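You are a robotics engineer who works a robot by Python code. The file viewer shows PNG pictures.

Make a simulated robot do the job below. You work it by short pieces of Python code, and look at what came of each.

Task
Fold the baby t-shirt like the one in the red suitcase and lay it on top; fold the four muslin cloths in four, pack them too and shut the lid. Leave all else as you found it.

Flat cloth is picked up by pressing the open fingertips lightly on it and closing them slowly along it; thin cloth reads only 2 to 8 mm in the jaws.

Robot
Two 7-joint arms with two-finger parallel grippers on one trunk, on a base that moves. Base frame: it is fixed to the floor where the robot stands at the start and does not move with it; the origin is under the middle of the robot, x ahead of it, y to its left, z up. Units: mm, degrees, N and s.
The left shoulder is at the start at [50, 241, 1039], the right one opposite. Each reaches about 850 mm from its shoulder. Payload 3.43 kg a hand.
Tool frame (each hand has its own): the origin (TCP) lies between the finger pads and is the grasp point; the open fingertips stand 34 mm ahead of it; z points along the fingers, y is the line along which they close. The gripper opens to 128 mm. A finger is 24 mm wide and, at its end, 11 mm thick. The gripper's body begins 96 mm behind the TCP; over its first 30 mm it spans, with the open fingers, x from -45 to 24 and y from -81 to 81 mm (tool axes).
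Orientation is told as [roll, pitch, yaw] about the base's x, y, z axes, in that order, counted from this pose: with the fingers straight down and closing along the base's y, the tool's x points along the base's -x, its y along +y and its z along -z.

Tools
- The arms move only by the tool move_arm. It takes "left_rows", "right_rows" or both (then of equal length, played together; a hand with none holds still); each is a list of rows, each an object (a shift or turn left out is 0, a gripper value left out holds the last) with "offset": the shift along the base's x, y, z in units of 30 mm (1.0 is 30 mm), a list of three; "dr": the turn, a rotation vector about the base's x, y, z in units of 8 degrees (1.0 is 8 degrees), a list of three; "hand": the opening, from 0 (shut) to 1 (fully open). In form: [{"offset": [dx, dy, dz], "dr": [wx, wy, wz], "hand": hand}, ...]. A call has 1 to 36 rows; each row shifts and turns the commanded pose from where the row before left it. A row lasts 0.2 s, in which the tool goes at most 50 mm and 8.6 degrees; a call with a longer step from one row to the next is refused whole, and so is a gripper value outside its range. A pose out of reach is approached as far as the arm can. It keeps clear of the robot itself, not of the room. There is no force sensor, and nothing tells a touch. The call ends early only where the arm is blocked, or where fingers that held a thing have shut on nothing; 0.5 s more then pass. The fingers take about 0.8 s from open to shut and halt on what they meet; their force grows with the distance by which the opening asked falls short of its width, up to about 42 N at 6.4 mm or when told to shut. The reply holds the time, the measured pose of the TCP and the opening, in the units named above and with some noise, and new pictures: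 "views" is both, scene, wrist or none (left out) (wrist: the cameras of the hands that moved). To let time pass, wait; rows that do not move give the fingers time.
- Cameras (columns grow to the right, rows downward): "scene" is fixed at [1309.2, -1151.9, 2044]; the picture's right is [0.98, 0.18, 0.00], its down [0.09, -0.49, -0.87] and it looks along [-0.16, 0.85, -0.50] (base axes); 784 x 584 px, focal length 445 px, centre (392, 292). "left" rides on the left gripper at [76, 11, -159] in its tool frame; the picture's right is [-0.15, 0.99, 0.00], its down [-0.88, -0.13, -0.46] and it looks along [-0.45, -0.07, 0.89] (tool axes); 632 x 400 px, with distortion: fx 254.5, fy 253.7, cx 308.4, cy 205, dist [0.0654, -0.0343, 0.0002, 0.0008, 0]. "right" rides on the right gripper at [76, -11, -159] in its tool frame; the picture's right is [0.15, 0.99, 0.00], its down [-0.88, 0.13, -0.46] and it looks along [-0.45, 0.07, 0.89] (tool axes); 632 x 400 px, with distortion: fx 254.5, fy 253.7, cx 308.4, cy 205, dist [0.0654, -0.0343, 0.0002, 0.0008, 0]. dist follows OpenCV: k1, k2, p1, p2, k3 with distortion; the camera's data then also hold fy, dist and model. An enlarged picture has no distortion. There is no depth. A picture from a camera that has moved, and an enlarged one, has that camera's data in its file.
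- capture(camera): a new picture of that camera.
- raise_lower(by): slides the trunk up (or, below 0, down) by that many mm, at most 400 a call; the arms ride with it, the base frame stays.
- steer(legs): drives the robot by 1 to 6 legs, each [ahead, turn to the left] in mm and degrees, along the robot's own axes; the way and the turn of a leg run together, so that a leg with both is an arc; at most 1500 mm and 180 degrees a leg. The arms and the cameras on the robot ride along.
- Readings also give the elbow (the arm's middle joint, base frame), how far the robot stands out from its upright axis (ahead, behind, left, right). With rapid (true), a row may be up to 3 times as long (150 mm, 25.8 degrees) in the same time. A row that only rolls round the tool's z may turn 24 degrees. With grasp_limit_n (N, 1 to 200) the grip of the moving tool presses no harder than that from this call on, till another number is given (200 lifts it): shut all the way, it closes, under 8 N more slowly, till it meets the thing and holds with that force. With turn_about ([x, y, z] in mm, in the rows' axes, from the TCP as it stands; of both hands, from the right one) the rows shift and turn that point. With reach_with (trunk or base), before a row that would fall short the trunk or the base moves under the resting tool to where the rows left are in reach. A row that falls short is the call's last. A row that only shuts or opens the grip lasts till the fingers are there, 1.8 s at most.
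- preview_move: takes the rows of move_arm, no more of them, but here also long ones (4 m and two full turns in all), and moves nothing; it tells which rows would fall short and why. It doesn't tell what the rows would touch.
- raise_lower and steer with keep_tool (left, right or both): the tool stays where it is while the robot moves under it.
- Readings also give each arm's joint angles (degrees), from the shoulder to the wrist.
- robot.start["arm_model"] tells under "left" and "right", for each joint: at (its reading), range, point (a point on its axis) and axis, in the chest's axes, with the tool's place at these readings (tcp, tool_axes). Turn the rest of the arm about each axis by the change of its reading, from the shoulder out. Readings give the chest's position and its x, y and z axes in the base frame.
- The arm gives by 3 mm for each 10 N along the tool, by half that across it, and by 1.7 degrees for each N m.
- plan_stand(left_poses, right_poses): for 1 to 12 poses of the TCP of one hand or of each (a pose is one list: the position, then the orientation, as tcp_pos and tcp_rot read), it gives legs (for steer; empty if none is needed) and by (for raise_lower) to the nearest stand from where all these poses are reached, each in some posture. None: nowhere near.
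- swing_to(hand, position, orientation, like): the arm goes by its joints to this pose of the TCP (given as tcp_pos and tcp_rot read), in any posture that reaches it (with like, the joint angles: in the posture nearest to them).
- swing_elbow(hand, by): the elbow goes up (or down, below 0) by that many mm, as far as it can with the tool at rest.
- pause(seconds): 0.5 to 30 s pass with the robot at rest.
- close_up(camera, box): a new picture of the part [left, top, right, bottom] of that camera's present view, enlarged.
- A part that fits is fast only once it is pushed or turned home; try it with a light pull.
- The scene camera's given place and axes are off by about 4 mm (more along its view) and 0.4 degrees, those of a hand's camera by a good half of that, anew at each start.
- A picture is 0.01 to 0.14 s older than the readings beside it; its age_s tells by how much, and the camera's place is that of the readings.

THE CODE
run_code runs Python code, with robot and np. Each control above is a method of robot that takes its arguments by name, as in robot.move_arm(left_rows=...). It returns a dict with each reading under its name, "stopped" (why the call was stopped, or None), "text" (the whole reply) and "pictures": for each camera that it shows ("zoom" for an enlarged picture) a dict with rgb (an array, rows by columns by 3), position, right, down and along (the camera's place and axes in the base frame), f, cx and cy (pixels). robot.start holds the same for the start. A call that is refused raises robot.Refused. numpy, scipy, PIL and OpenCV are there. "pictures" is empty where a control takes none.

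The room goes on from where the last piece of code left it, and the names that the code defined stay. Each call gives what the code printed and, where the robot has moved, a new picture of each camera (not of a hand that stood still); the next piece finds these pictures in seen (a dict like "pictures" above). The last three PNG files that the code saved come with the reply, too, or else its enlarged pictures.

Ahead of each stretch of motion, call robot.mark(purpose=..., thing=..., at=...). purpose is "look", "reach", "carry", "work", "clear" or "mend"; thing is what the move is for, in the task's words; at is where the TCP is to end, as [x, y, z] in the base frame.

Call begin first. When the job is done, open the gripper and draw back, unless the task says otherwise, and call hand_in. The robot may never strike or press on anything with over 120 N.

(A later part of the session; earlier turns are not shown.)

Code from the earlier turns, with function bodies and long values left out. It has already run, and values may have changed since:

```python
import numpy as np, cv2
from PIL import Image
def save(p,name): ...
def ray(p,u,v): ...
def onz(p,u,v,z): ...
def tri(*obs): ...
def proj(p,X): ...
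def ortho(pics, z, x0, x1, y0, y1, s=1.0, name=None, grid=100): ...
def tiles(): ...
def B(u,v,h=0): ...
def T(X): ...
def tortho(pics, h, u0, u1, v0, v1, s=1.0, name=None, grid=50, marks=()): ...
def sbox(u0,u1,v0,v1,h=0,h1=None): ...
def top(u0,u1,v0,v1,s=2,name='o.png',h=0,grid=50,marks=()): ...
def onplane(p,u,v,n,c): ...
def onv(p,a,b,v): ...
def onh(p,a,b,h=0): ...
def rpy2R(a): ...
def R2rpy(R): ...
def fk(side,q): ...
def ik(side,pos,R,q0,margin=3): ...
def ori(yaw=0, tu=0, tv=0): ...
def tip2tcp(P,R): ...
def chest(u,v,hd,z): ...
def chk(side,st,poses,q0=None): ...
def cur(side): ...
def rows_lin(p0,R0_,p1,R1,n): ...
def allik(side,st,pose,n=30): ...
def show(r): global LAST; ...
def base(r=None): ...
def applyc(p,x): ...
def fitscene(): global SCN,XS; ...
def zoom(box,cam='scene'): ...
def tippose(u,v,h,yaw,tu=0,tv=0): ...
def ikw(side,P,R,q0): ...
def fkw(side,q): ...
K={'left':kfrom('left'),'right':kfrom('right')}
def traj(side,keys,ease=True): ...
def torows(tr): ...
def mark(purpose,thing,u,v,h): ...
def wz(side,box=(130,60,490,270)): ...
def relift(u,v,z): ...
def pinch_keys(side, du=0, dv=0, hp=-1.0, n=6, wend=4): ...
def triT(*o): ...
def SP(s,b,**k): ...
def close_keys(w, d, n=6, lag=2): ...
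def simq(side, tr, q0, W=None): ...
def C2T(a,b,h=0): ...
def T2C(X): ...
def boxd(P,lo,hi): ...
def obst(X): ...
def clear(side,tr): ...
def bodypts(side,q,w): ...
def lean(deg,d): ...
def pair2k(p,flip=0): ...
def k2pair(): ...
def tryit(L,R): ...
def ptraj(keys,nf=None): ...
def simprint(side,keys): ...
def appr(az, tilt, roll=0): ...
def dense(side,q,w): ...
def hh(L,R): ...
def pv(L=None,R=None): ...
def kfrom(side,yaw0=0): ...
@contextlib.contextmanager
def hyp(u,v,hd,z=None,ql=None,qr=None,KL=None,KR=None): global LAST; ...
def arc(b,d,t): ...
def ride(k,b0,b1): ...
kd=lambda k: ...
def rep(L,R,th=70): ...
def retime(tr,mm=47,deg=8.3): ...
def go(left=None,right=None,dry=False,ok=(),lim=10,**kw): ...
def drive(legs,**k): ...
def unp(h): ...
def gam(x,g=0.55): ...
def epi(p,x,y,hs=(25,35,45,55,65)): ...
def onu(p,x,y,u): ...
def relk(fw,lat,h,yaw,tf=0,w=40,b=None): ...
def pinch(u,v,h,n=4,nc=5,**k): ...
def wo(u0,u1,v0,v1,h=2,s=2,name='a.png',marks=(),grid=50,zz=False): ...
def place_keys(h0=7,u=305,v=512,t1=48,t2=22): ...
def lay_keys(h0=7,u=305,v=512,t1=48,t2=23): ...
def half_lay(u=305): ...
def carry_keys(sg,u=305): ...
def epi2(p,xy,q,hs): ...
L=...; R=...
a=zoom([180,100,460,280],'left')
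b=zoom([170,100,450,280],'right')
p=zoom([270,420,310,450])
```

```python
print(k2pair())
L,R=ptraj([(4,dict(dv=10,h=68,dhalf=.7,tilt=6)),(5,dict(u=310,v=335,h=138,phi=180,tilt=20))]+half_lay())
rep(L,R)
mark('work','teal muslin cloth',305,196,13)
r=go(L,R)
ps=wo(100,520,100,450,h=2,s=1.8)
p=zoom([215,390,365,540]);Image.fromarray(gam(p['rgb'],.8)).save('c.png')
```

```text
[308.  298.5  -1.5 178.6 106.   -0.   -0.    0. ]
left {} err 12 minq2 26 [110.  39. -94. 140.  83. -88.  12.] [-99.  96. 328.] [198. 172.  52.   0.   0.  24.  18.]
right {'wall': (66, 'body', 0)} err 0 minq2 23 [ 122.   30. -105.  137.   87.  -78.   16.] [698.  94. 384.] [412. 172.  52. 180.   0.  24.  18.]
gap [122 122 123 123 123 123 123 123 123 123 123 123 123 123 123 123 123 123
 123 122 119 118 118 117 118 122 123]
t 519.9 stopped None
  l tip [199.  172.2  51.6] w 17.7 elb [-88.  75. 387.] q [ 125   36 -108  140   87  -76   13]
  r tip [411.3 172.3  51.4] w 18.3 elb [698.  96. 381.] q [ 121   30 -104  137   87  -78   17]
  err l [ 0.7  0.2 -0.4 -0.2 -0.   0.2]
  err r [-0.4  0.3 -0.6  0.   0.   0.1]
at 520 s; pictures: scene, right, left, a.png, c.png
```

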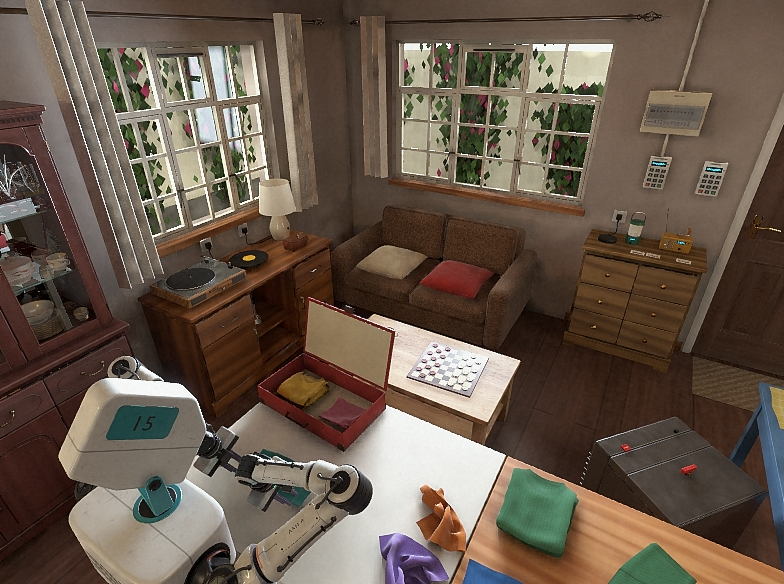

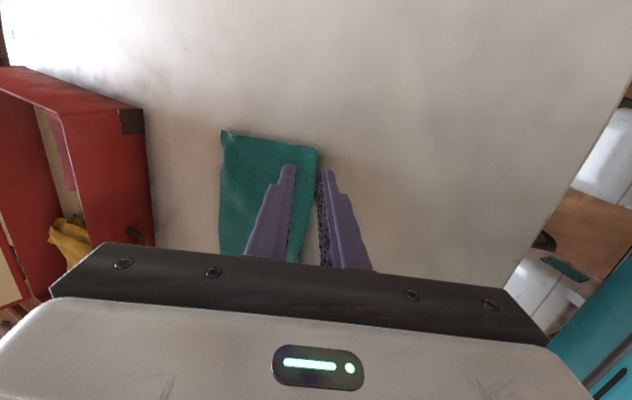

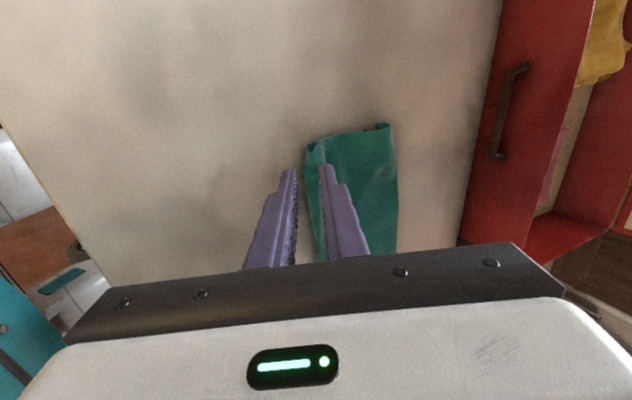

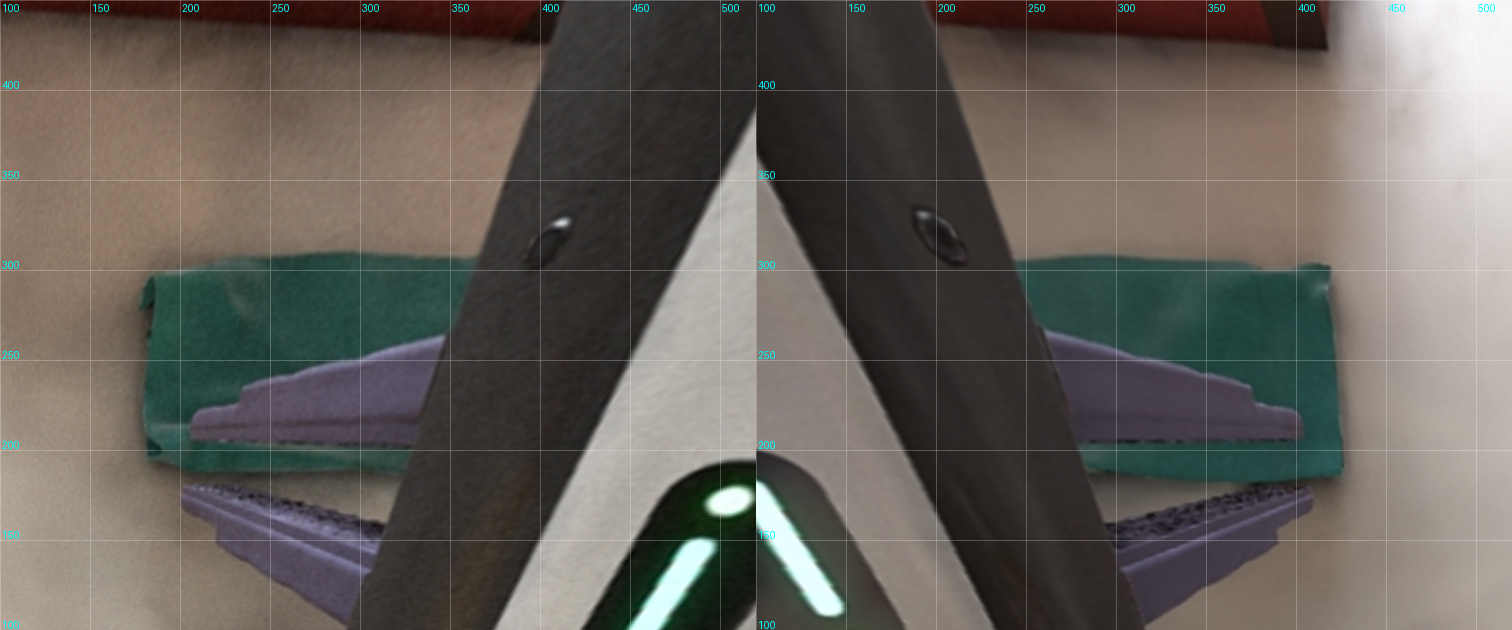

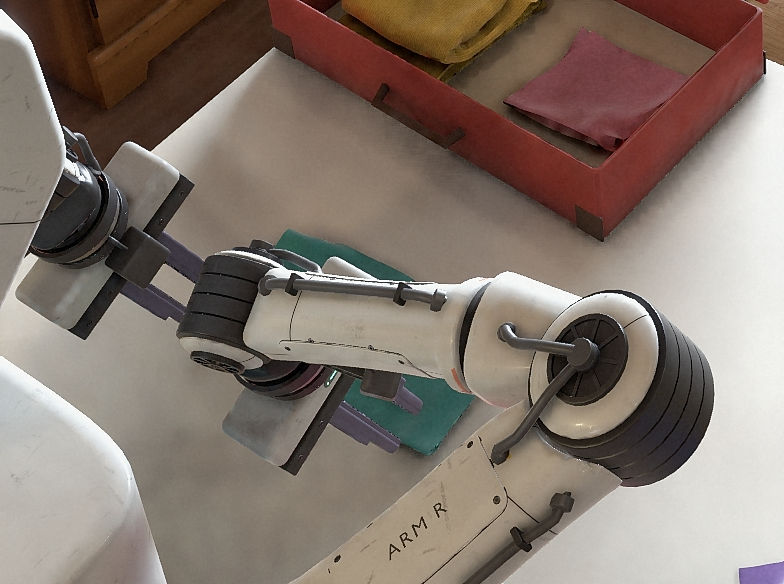

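```python
def second(phi,u,v,half,sp,h=48,w=44,far0=0):
    L,R=ptraj([(7,dict(u=u,v=v-18,h=70,phi=(180+phi)/2,half=72,tilt=8,splay=3,w=w-6)),(7,dict(v=v,h=h,phi=phi,half=half,tilt=0,splay=sp,w=w))])
    t=np.clip((np.arange(len(L))-5)/(len(L)-6),0,1);f=t*t*(3-2*t)
    L[:,5]+=f*(sp-far0);R[:,5]+=f*(sp-far0)
    return L,R
for half,sp in ((47,5),(38,8),(38,9),(39,7)):
    L,R=second(270,303,241,half,sp);print(half,sp);rep(L,R)
pv(L,R)
```

```text
47 5
left {} err 0 minq2 14 [ 125.   14. -110.  112.  108.  -69.   90.] [ 20. 111. 409.] [303. 194.  48.  90.   0.  10.  44.]
right {} err 0 minq2 6 [ 105.    6.  -97.   75.  106.  -89. -112.] [573. 156. 320.] [303. 288.  48. 270.  -0.   0.  44.]
gap [123 119 112 104  94  84  75  67  60  53  46  39  34  30  28]
38 8
left {} err 0 minq2 14 [ 126.   14. -111.  116.  102.  -68.   96.] [ 23. 108. 416.] [303. 203.  48.  90.   0.  16.  44.]
right {} err 0 minq2 7 [ 106.    7.  -97.   77.  106.  -88. -111.] [577. 155. 321.] [303. 279.  48. 270.  -0.   0.  44.]
gap [123 119 113 104  95  85  76  67  60  52  44  37  31  27  25]
38 9
left {} err 0 minq2 13 [ 127.   13. -111.  117.  100.  -67.   99.] [ 25. 106. 419.] [303. 203.  48.  90.   0.  18.  44.]
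right {} err 0 minq2 7 [ 106.    7.  -97.   77.  106.  -88. -111.] [577. 155. 321.] [303. 279.  48. 270.  -0.   0.  44.]
gap [123 119 112 104  94  85  75  67  60  53  46  40  35  31  29]
39 7
left {} err 0 minq2 14 [ 126.   14. -111.  114.  104.  -68.   94.] [ 22. 109. 413.] [303. 202.  48.  90.   0.  14.  44.]
right {} err 0 minq2 7 [ 106.    7.  -97.   77.  106.  -88. -111.] [577. 155. 321.] [303. 280.  48. 270.  -0.  -0.  44.]
gap [123 119 113 104  95  85  76  67  60  51  43  35  29  24  22]
idx [ 1  2  3  4  5  6  7  8  9 10 11 12 13 14]
every row is in reach
left {} ikerr 0.0 q [ 126.   14. -111.  114.  104.  -68.   94.]
right {} ikerr 0.0 q [ 106.    7.  -97.   77.  106.  -88. -111.]
at 520 s; pictures: scene
```

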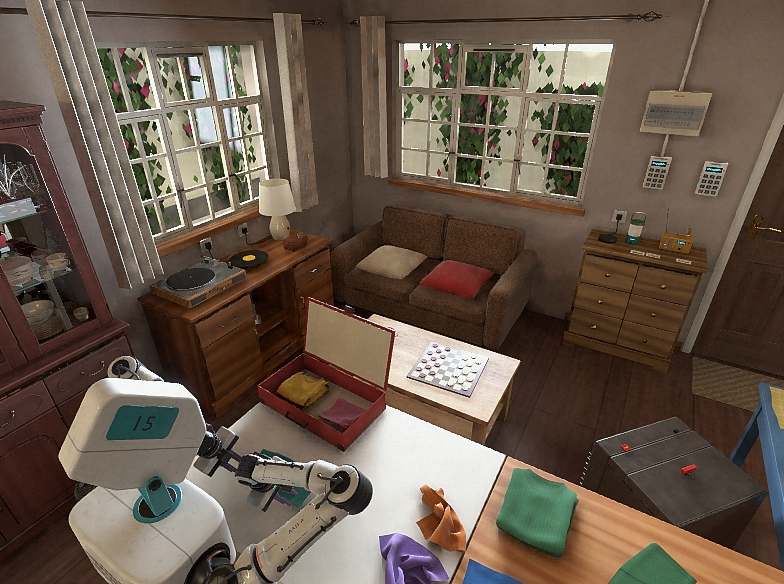

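```python
L,R=second(270,303,242,39,7)
mark('reach','teal muslin cloth',303,242,48)
r=go(L,R)
ps=wo(140,470,140,360,h=3,s=2.4)
a=zoom([150,80,470,280],'left');b=zoom([150,80,470,280],'right')
Image.fromarray(np.hstack([gam(a['rgb'],.6),gam(b['rgb'],.6)])).save('b.png')
```

```text
t 523.5 stopped None
  l tip [303.5 202.9  47.3] w 44.7 elb [ 23. 109. 414.] q [ 126   14 -111  114  104  -68   94]
  r tip [303.1 281.   46.6] w 44.1 elb [576. 157. 317.] q [ 105    7  -96   77  105  -89 -111]
  err l [ 0.5 -0.1 -0.7 -0.2 -0.1  0.2]
  err r [ 0.1  0.  -1.4  0.1  0.   0. ]
at 524 s; pictures: scene, right, left, a.png, b.png
```

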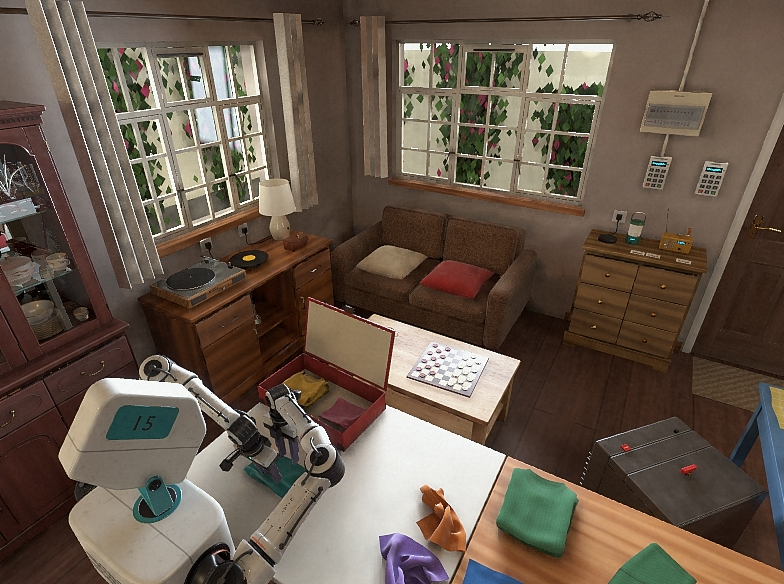

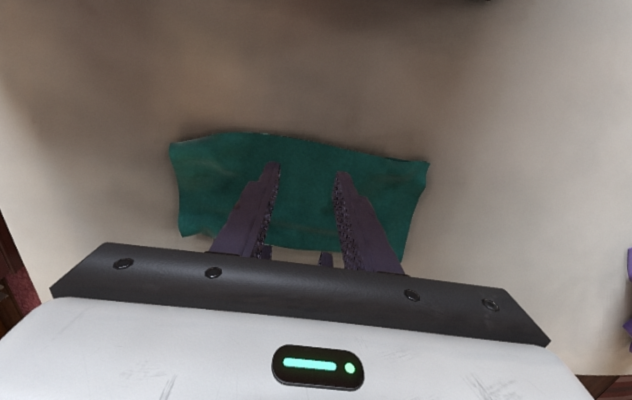

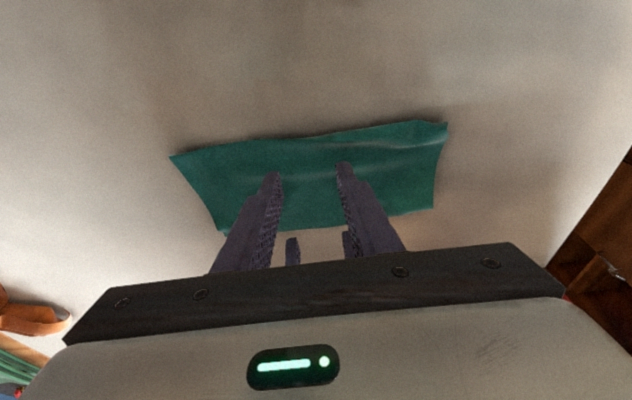

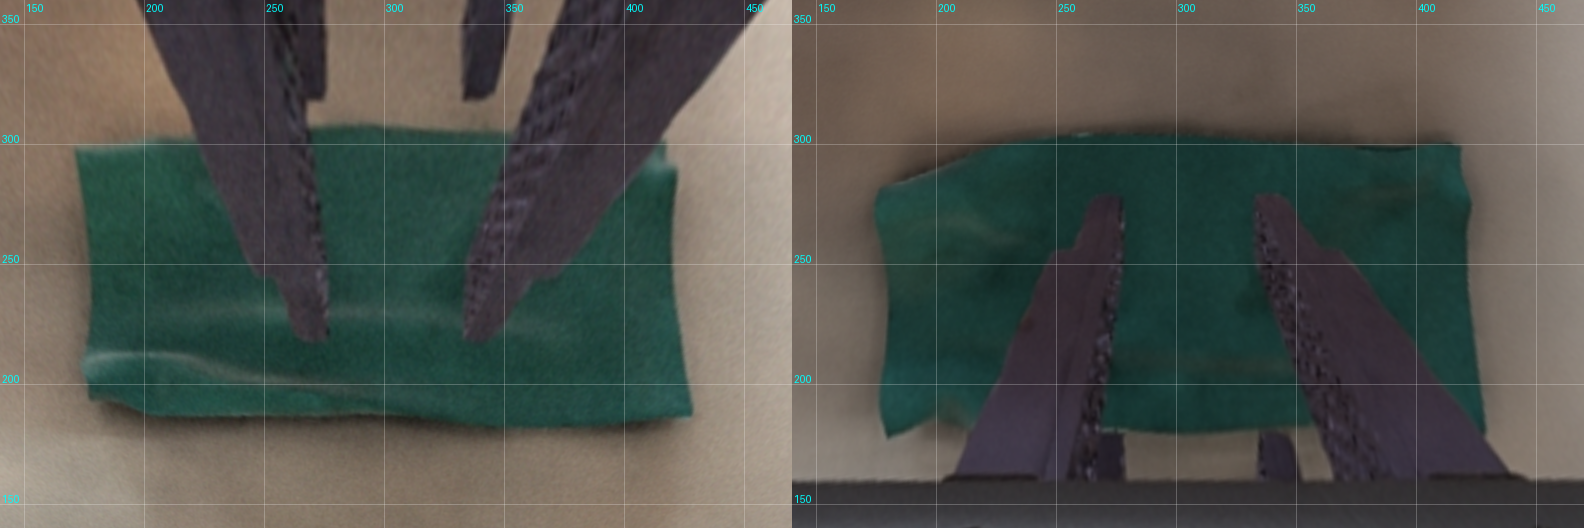

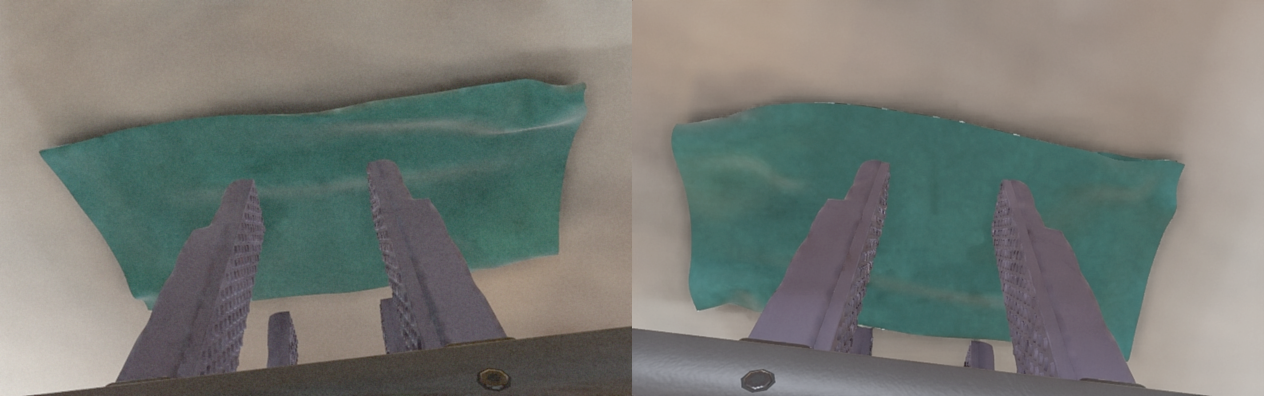

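```python
mark('reach','teal muslin cloth',301,240,0)
L=traj('left',pinch(301.5,203,1.0,n=3,nc=6));R=traj('right',pinch(300.5,278,-1.5,n=3,nc=6));hh(L,R)
r=go(L,R)
a=zoom([150,80,470,280],'left');b=zoom([150,80,470,280],'right')
Image.fromarray(np.hstack([gam(a['rgb'],.6),gam(b['rgb'],.6)])).save('b.png')
```

```text
gap [22 21 20 20 20 20 20 20 20 20 20 20 20 20 20]
t 531.4 stopped None
  l tip [303.5 202.9   5.2] w 6.4 elb [ 31. 121. 398.] q [ 122   12 -115  116   98  -63   98]
  r tip [298.8 278.4   2.4] w 2.3 elb [575. 161. 298.] q [ 101    6 -100   79  102  -84 -109]
  err l [ 2.  -0.1  3.7 -0.1  0.4  0.3]
  err r [-1.7  0.4  3.4 -0.   0.   0.5]
at 531 s; pictures: scene, right, left, b.png
```

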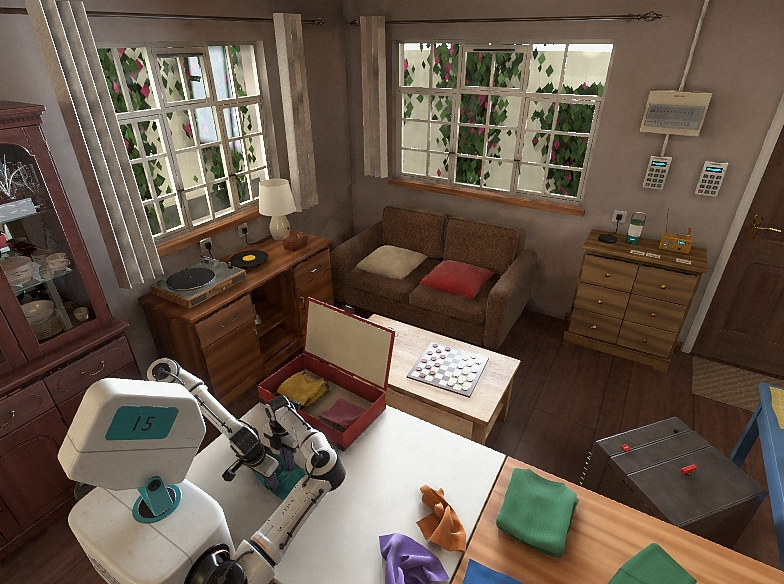

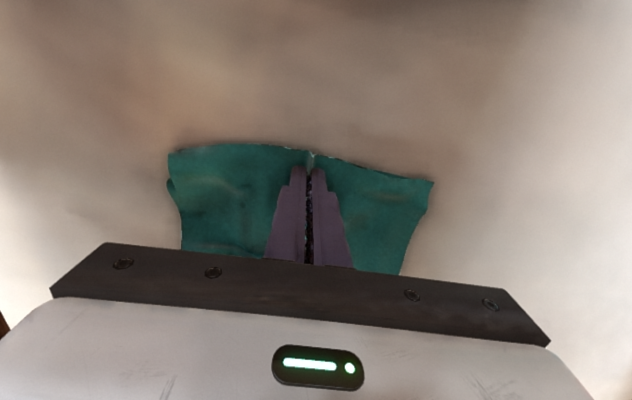

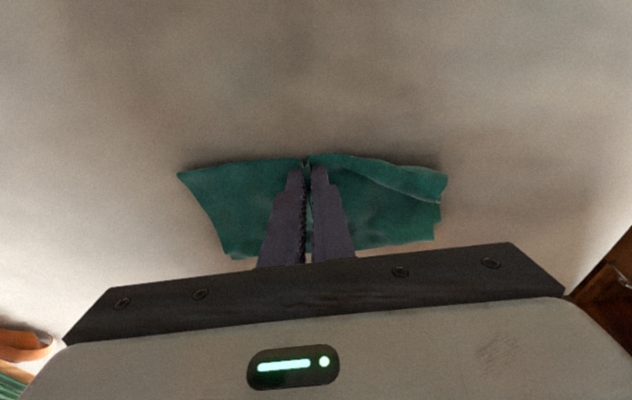

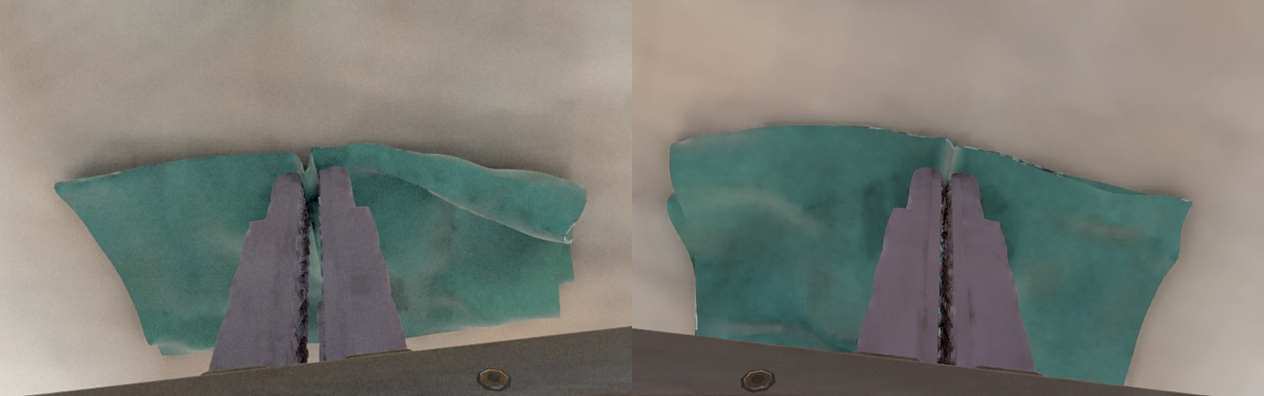

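```python
mark('carry','teal muslin cloth',301,245,62)
L=traj('left',[(4,dict(dv=4,h=64))]);R=traj('right',[(4,dict(dv=4.5,h=62))]);hh(L,R)
r=go(L,R)
a=zoom([150,60,470,260],'left');b=zoom([150,60,470,260],'right')
Image.fromarray(np.hstack([gam(a['rgb'],.6),gam(b['rgb'],.6)])).save('b.png')
p=zoom([235,440,325,510]);Image.fromarray(gam(p['rgb'],.8)).save('c.png')
```

```text
gap [20 20 20 20 20]
t 532.7 stopped None
  l tip [302.  206.5  64. ] w 2.6 elb [ 19. 106. 417.] q [ 127   14 -110  112  106  -70   91]
  r tip [301.  282.6  61.7] w 2.3 elb [572. 154. 327.] q [ 107    6  -96   75  107  -90 -112]
  err l [ 0.5 -0.5 -0.  -0.1 -0.2 -0.2]
  err r [ 0.5  0.1 -0.3 -0.   0.3  0.1]
at 533 s; pictures: scene, right, left, b.png, c.png
```

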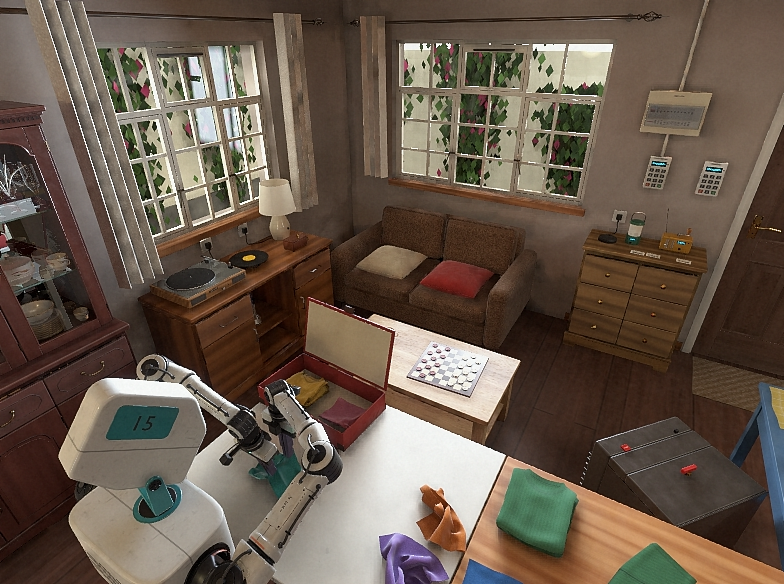

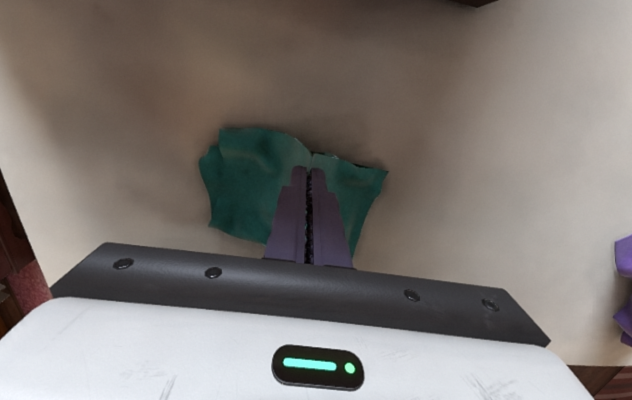

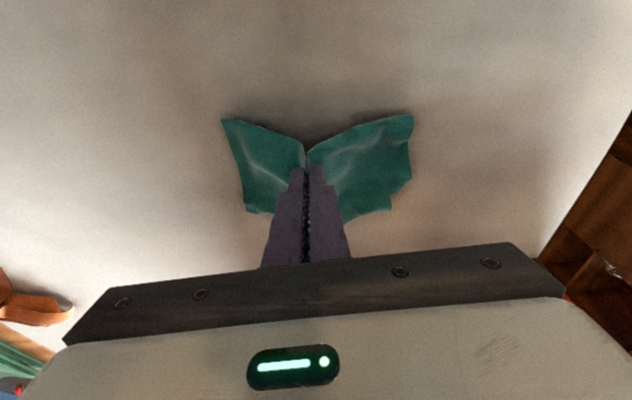

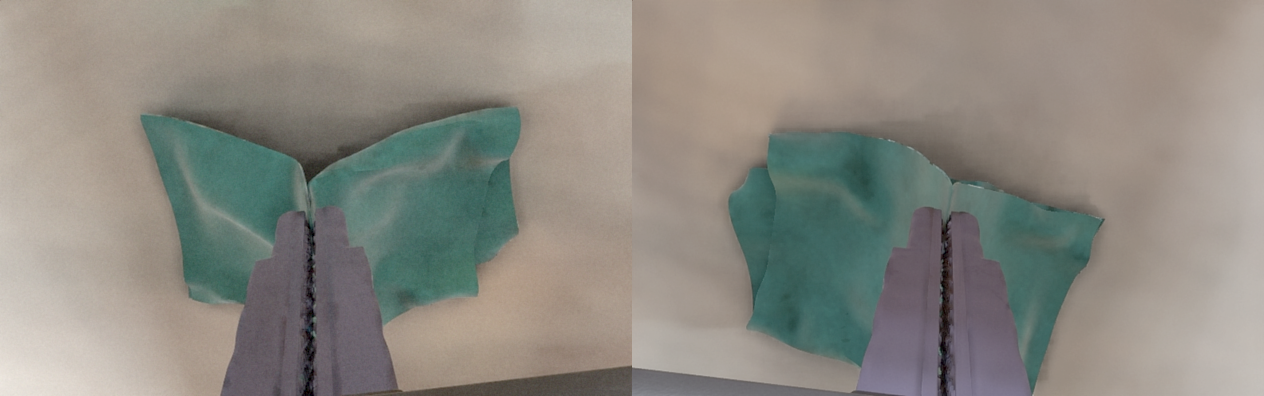

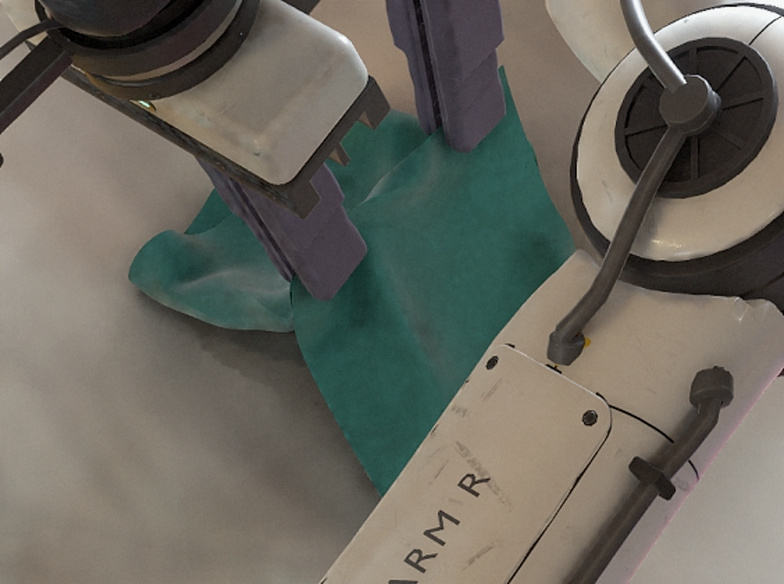

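```python
b=zoom([270,125,370,190],'right');a=zoom([190,110,400,250],'right')
Image.fromarray(np.hstack([gam(a['rgb'],.5),gam(b['rgb'],.5)])).resize((1896,600),Image.BICUBIC).save('b.png')
b=zoom([255,120,355,185],'left');a=zoom([210,100,420,240],'left')
Image.fromarray(np.hstack([gam(a['rgb'],.5),gam(b['rgb'],.5)])).resize((1896,600),Image.BICUBIC).save('c.png')
ps=wo(140,470,140,360,h=3,s=2.4)
```

```text
at 533 s; pictures: b.png, c.png, a.png
```

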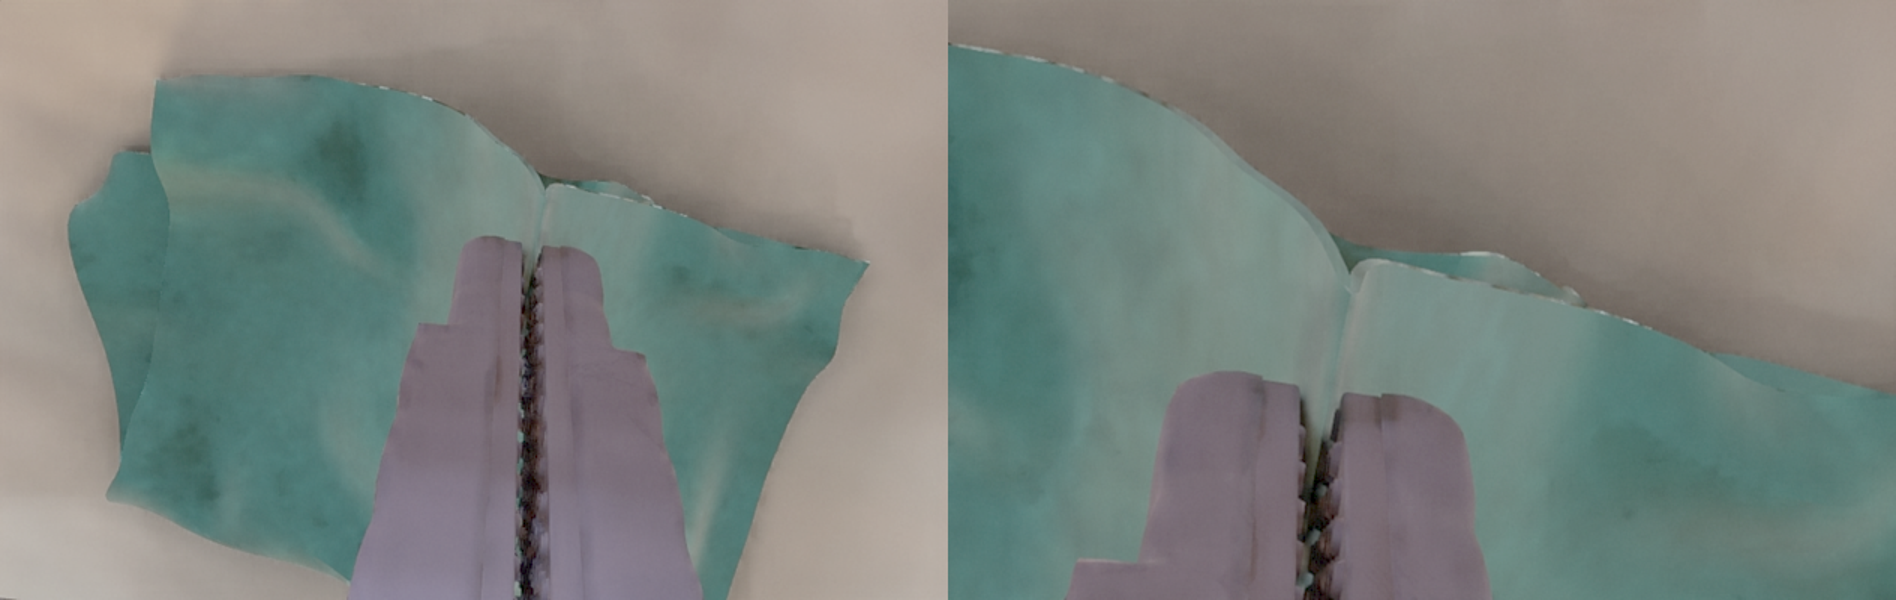

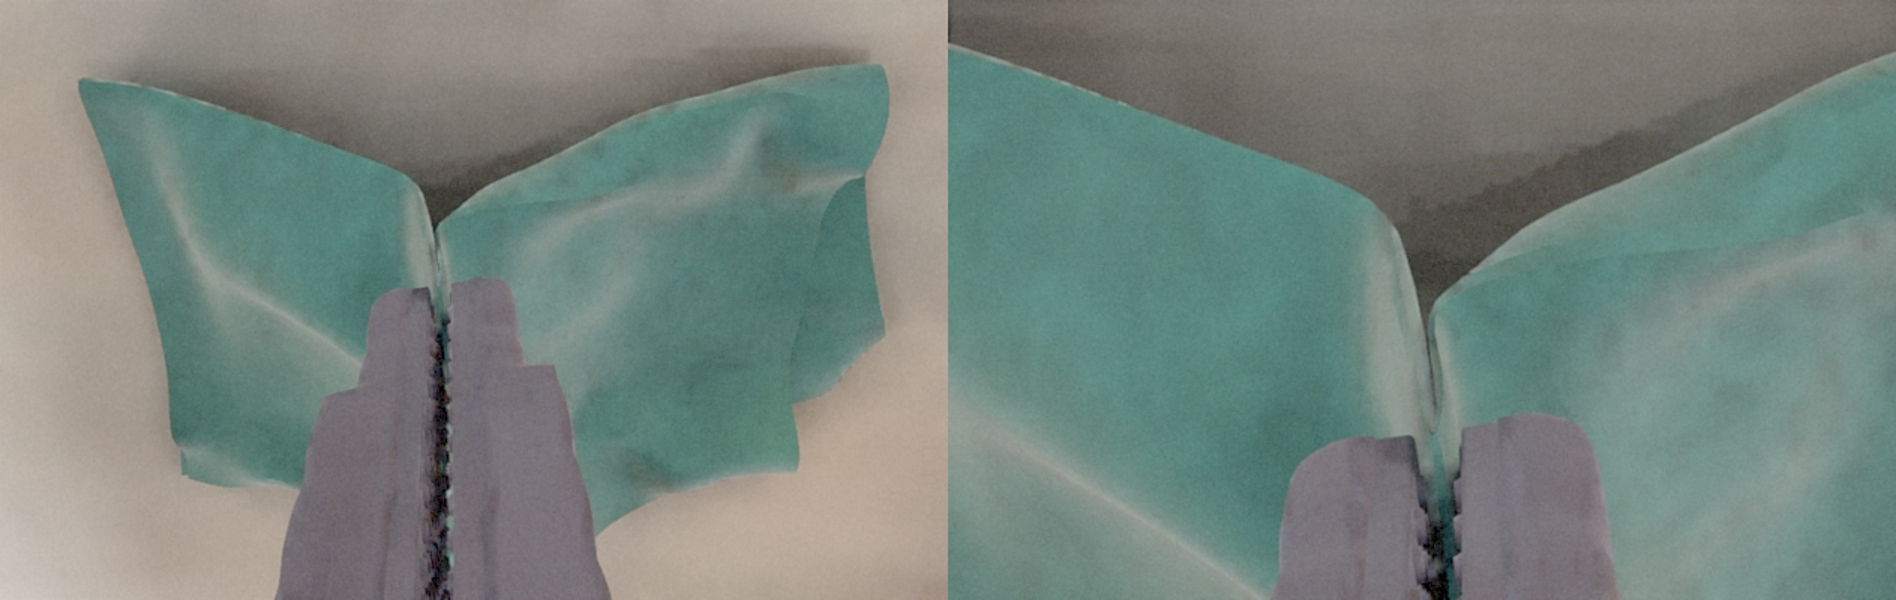

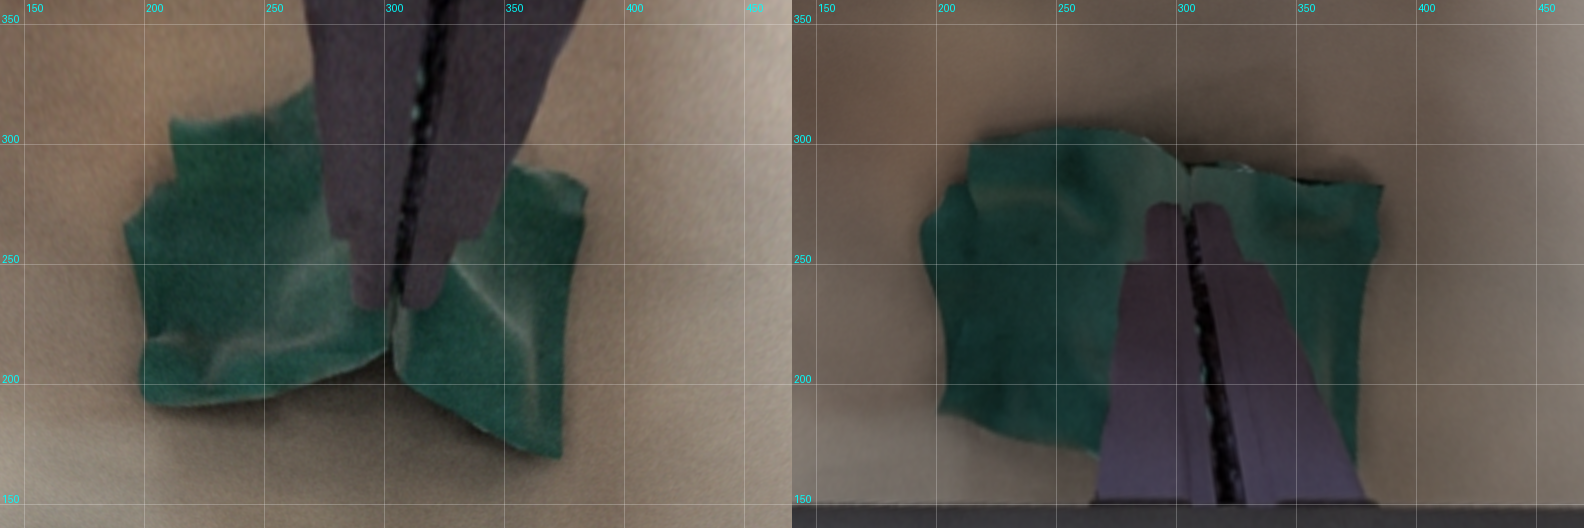

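```python
def chain(*fs):
    K0={s:K[s].copy() for s in K};Ls=[];Rs=[]
    try:
        for f in fs:
            L,R=f()
            L=K['left'][None] if L is None else (L if isinstance(L,np.ndarray) else traj('left',L))
            R=K['right'][None] if R is None else (R if isinstance(R,np.ndarray) else traj('right',R))
            n=max(len(L),len(R));L=np.vstack([L]+[L[-1:]]*(n-len(L)));R=np.vstack([R]+[R[-1:]]*(n-len(R)))
            Ls.append(L if not Ls else L[1:]);Rs.append(R if not Rs else R[1:])
            K['left']=L[-1].copy();K['right']=R[-1].copy()
    finally:
        K.update(K0)
    return np.vstack(Ls),np.vstack(Rs)
L,R=chain(lambda:([(4,dict(h=20,v=204)),(2,dict(w=26)),(1,dict(dh=2)),(2,dict(h=55))],[(4,dict(h=18,v=277)),(2,dict(w=26)),(1,dict(dh=2)),(2,dict(h=55,v=281))]),
          lambda:ptraj([(6,dict(u=296,v=225,h=72,phi=225,half=62,splay=3,w=28)),(6,dict(u=290,v=205,h=52,phi=180,half=82,splay=0,tilt=0,w=28))]))
rep(L,R)
mark('mend','teal muslin cloth',290,205,52)
r=go(L,R)
ps=wo(140,470,120,360,h=3,s=2.4)
a=zoom([190,80,470,260],'left');b=zoom([150,80,430,260],'right')
Image.fromarray(np.hstack([gam(a['rgb'],.6),gam(b['rgb'],.6)])).save('b.png')
p=zoom([235,440,325,510]);Image.fromarray(gam(p['rgb'],.8)).save('c.png')
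```

```text
left {} err 0 minq2 13 [ 114.   33. -103.  111.  109.  -84.  -16.] [-75. 106. 346.] [208. 205.  52.   0.  -0.  -0.  28.]
right {} err 0 minq2 6 [ 116.   22. -105.  105.  113.  -80.  -13.] [658. 123. 367.] [372. 205.  52. 180.  -0.  -0.  28.]
gap [20 20 19 18 18 18 18 18 19 21 23 27 32 37 43 48 53 58 64 68 72 74]
t 538.2 stopped None
  l tip [208.1 204.9  51. ] w 27.8 elb [-74. 106. 348.] q [ 114   33 -103  111  109  -84  -16]
  r tip [371.4 205.   50.6] w 27.3 elb [657. 123. 365.] q [ 116   22 -105  104  112  -80  -12]
  err l [ 0.1 -0.1 -1.   0.1 -0.1  0.1]
  err r [-0.6  0.  -1.4 -0.2 -0.  -0.1]
at 538 s; pictures: scene, right, left, a.png, b.png, c.png
```

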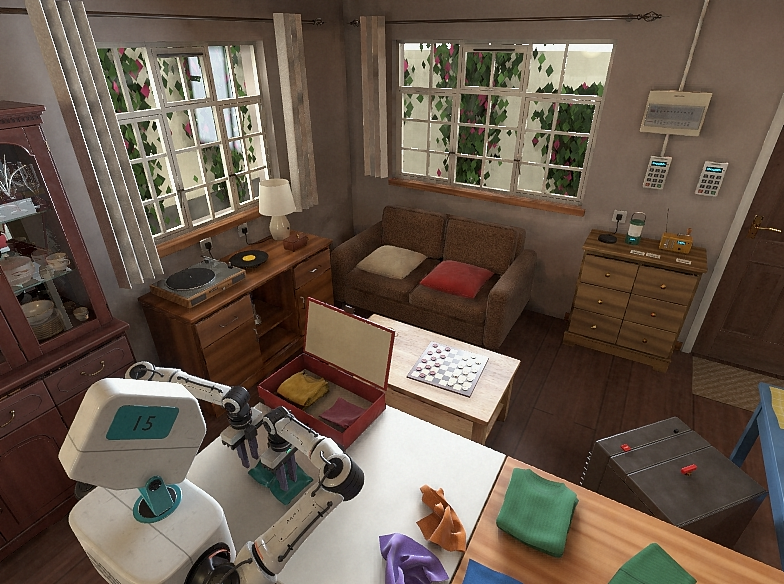

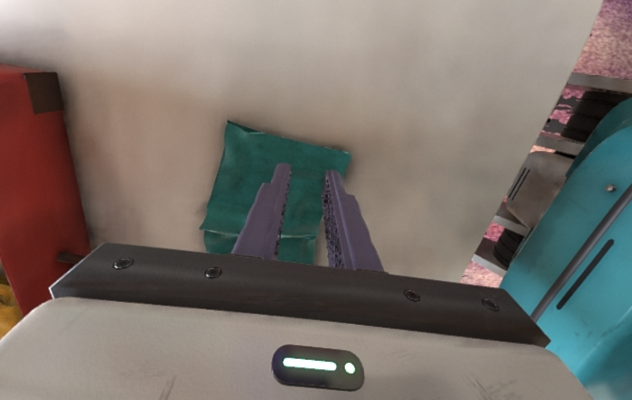

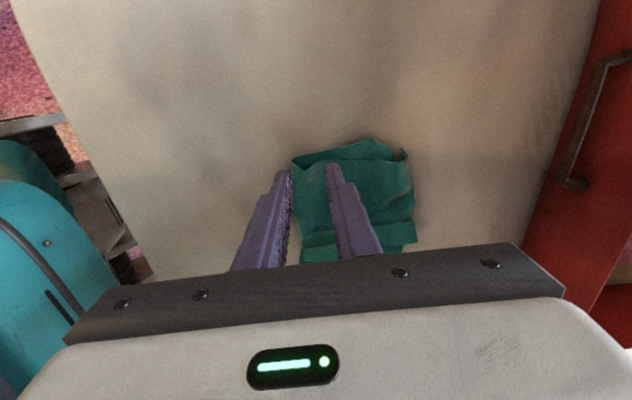

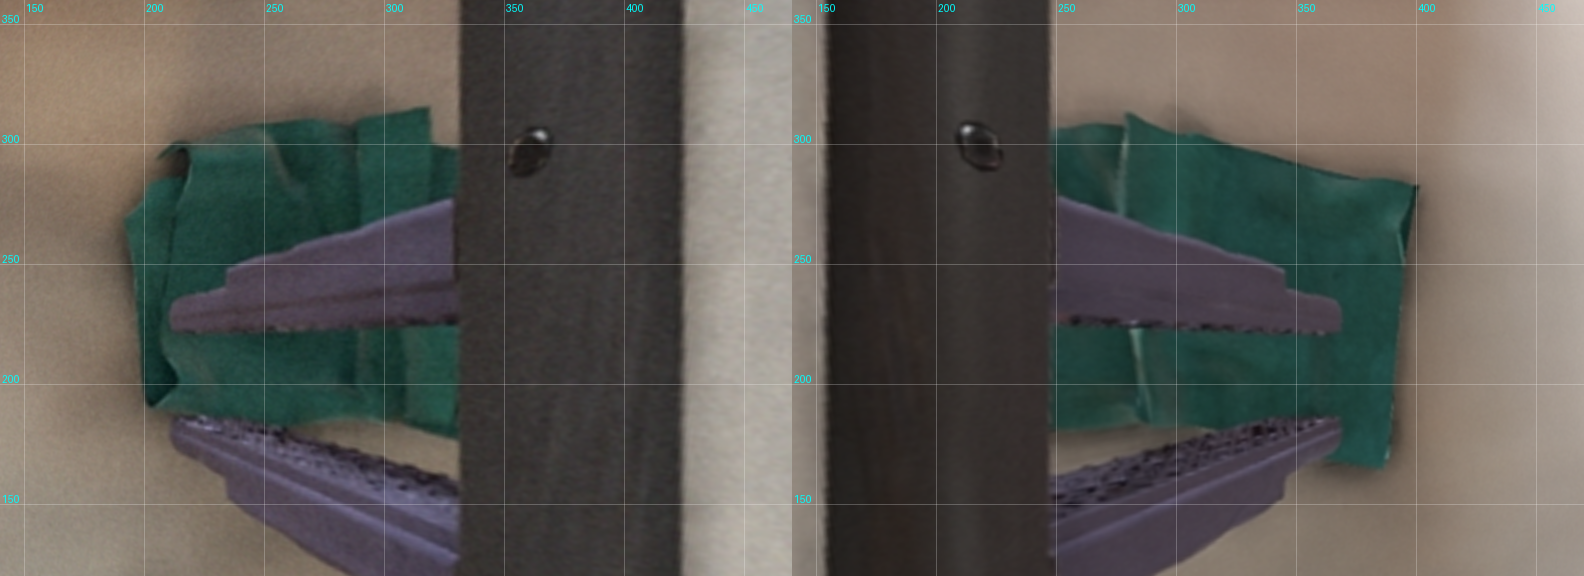

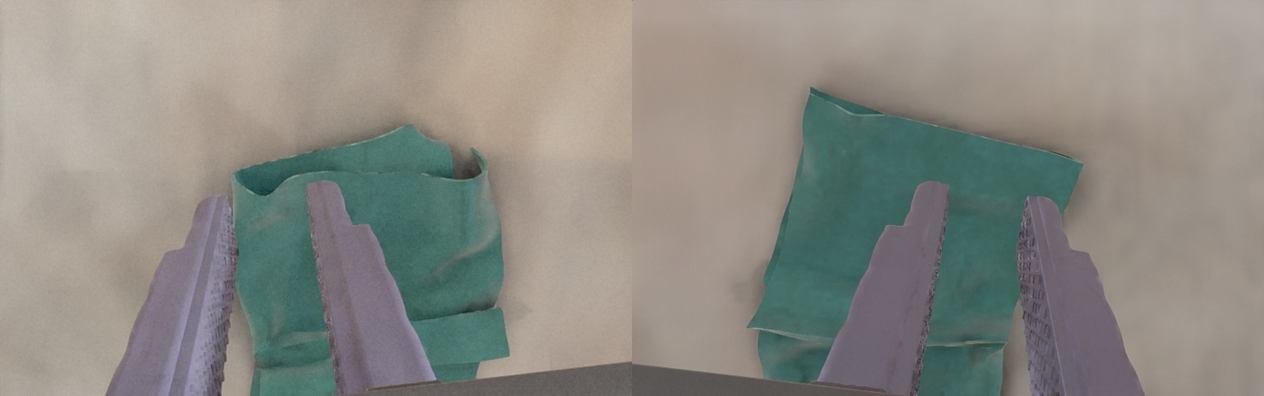

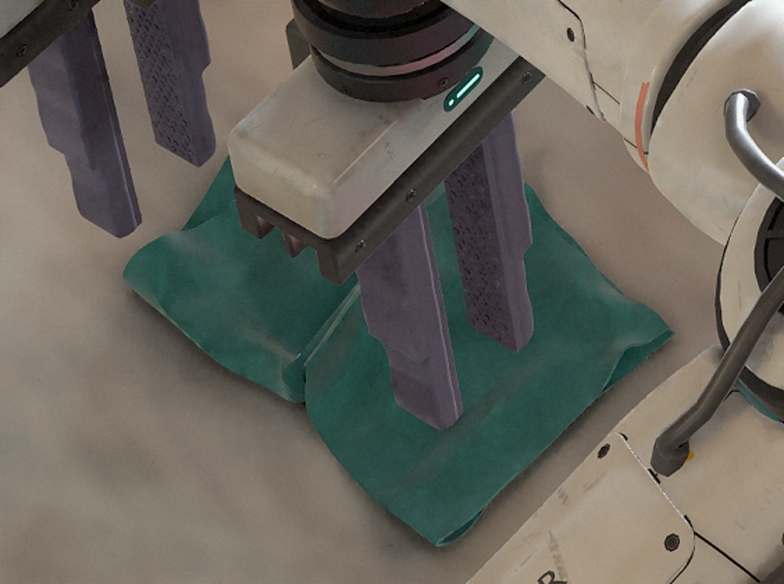

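```python
mark('mend','teal muslin cloth',297,192,-1)
L=traj('left',pinch(223,209,-1,n=3,yaw=-3,w=29));R=traj('right',pinch(370,175,-1.2,n=3,yaw=173,w=29));hh(L,R)
r=go(L,R)
ps=wo(140,470,120,360,h=3,s=2.4)
```

```text
gap [74 68 61 59 59 59 59 59 59 59 59 59 59 59]
t 541.3 stopped stopped in row 10 (right hand): the held thing left the tool; the commanded pose is now the measured one
  l tip [223.7 209.8   2.9] w 5.8 elb [-59. 122. 325.] q [ 109   30 -106  110  103  -79  -16]
  r tip [368.5 175.8   2.9] w 6.4 elb [654. 130. 354.] q [ 114   21 -109  112  108  -73    2]
clock: 541.3
left_tcp_pos: [683.9, -275.7, 836.9]
left_tcp_rot: [0.6, 0.2, -23.2]
left_gripper_width: 5.8
left_joint angles: [108.9, 29.9, -105.5, 110.4, 102.8, -79.1, -15.9]
left_elbow: [388.0, -261.0, 1125.0]
right_tcp_pos: [808.4, -357.0, 836.9]
right_tcp_rot: [-0.2, -0.1, 153.1]
right_gripper_width: 6.4
right_joint angles: [113.9, 21.1, -108.9, 112.2, 107.5, -73.1, 1.6]
right_elbow: [1061.0, -498.0, 1154.0]
left joints allow a turn about the tool's z of: [150.0, -210.0]
right joints allow a turn about the tool's z of: [200.0, -170.0]
trunk travel left (down, up): [-211.0, 190.0]
robot x, y
Traceback (most recent call last):
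  File "code208", line 3, in <module>
    r=go(L,R)
  File "code122", line 17, in go
    return _go(**tr,dry=dry,**kw)
  File "code17", line 48, in go
    show(r);print(r['text'][:600]);raise RuntimeError('stopped')
                                   ^^^^^^^^^^^^^^^^^^^^^^^^^^^^^
RuntimeError: stopped
at 541 s; pictures: scene, right, left
```

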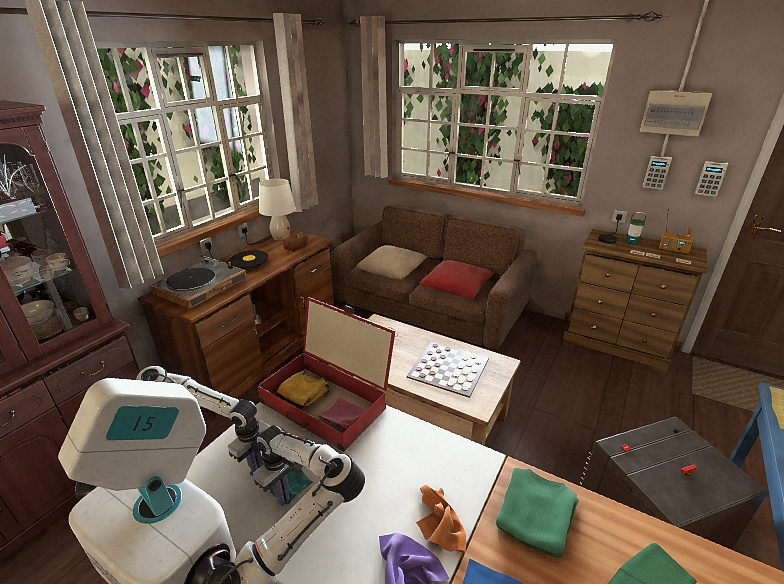

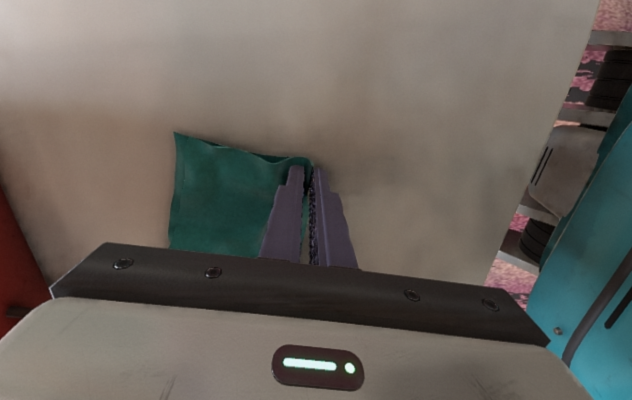

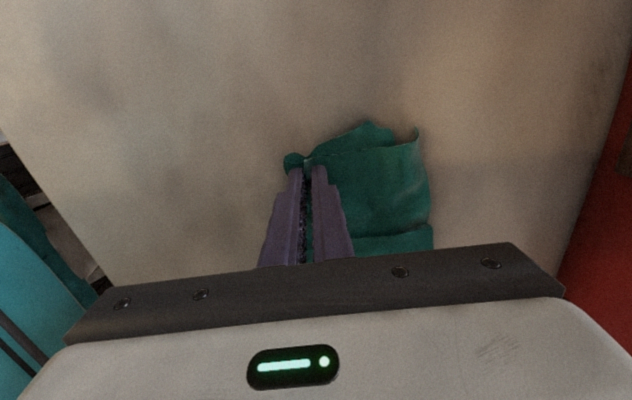

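```python
for s in K: K[s]=np.r_[kfrom(s,K[s][3])[:6],6.]
print(K)
r=go([(1,dict(w=0,dh=-1.5)),(2,dict(dh=.1))],[(1,dict(w=0,dh=-1.5)),(2,dict(dh=.1))])
ps=wo(140,470,120,360,h=3,s=2.4)
a=zoom([230,90,450,240],'left');b=zoom([150,90,370,240],'right')
Image.fromarray(np.hstack([gam(a['rgb'],.6),gam(b['rgb'],.6)])).save('b.png')
```

```text
{'left': array([223.7, 209.8,   2.9,  -3.2,  -0.2,   0.6,   6. ]), 'right': array([368.5, 175.8,   2.9, 173.1,  -0.1,   0.2,   6. ])}
t 542.2 stopped None
  l tip [223.7 210.    2.7] w 2.0 elb [-59. 122. 325.] q [ 109   30 -106  110  103  -79  -16]
  r tip [368.4 175.5   2.5] w 2.3 elb [654. 130. 354.] q [ 114   21 -109  112  107  -73    2]
  err l [ 0.1  0.2  1.2 -0.   0.   0.1]
  err r [-0.1 -0.3  1.  -0.1  0.   0.1]
at 542 s; pictures: scene, right, left, a.png, b.png
```

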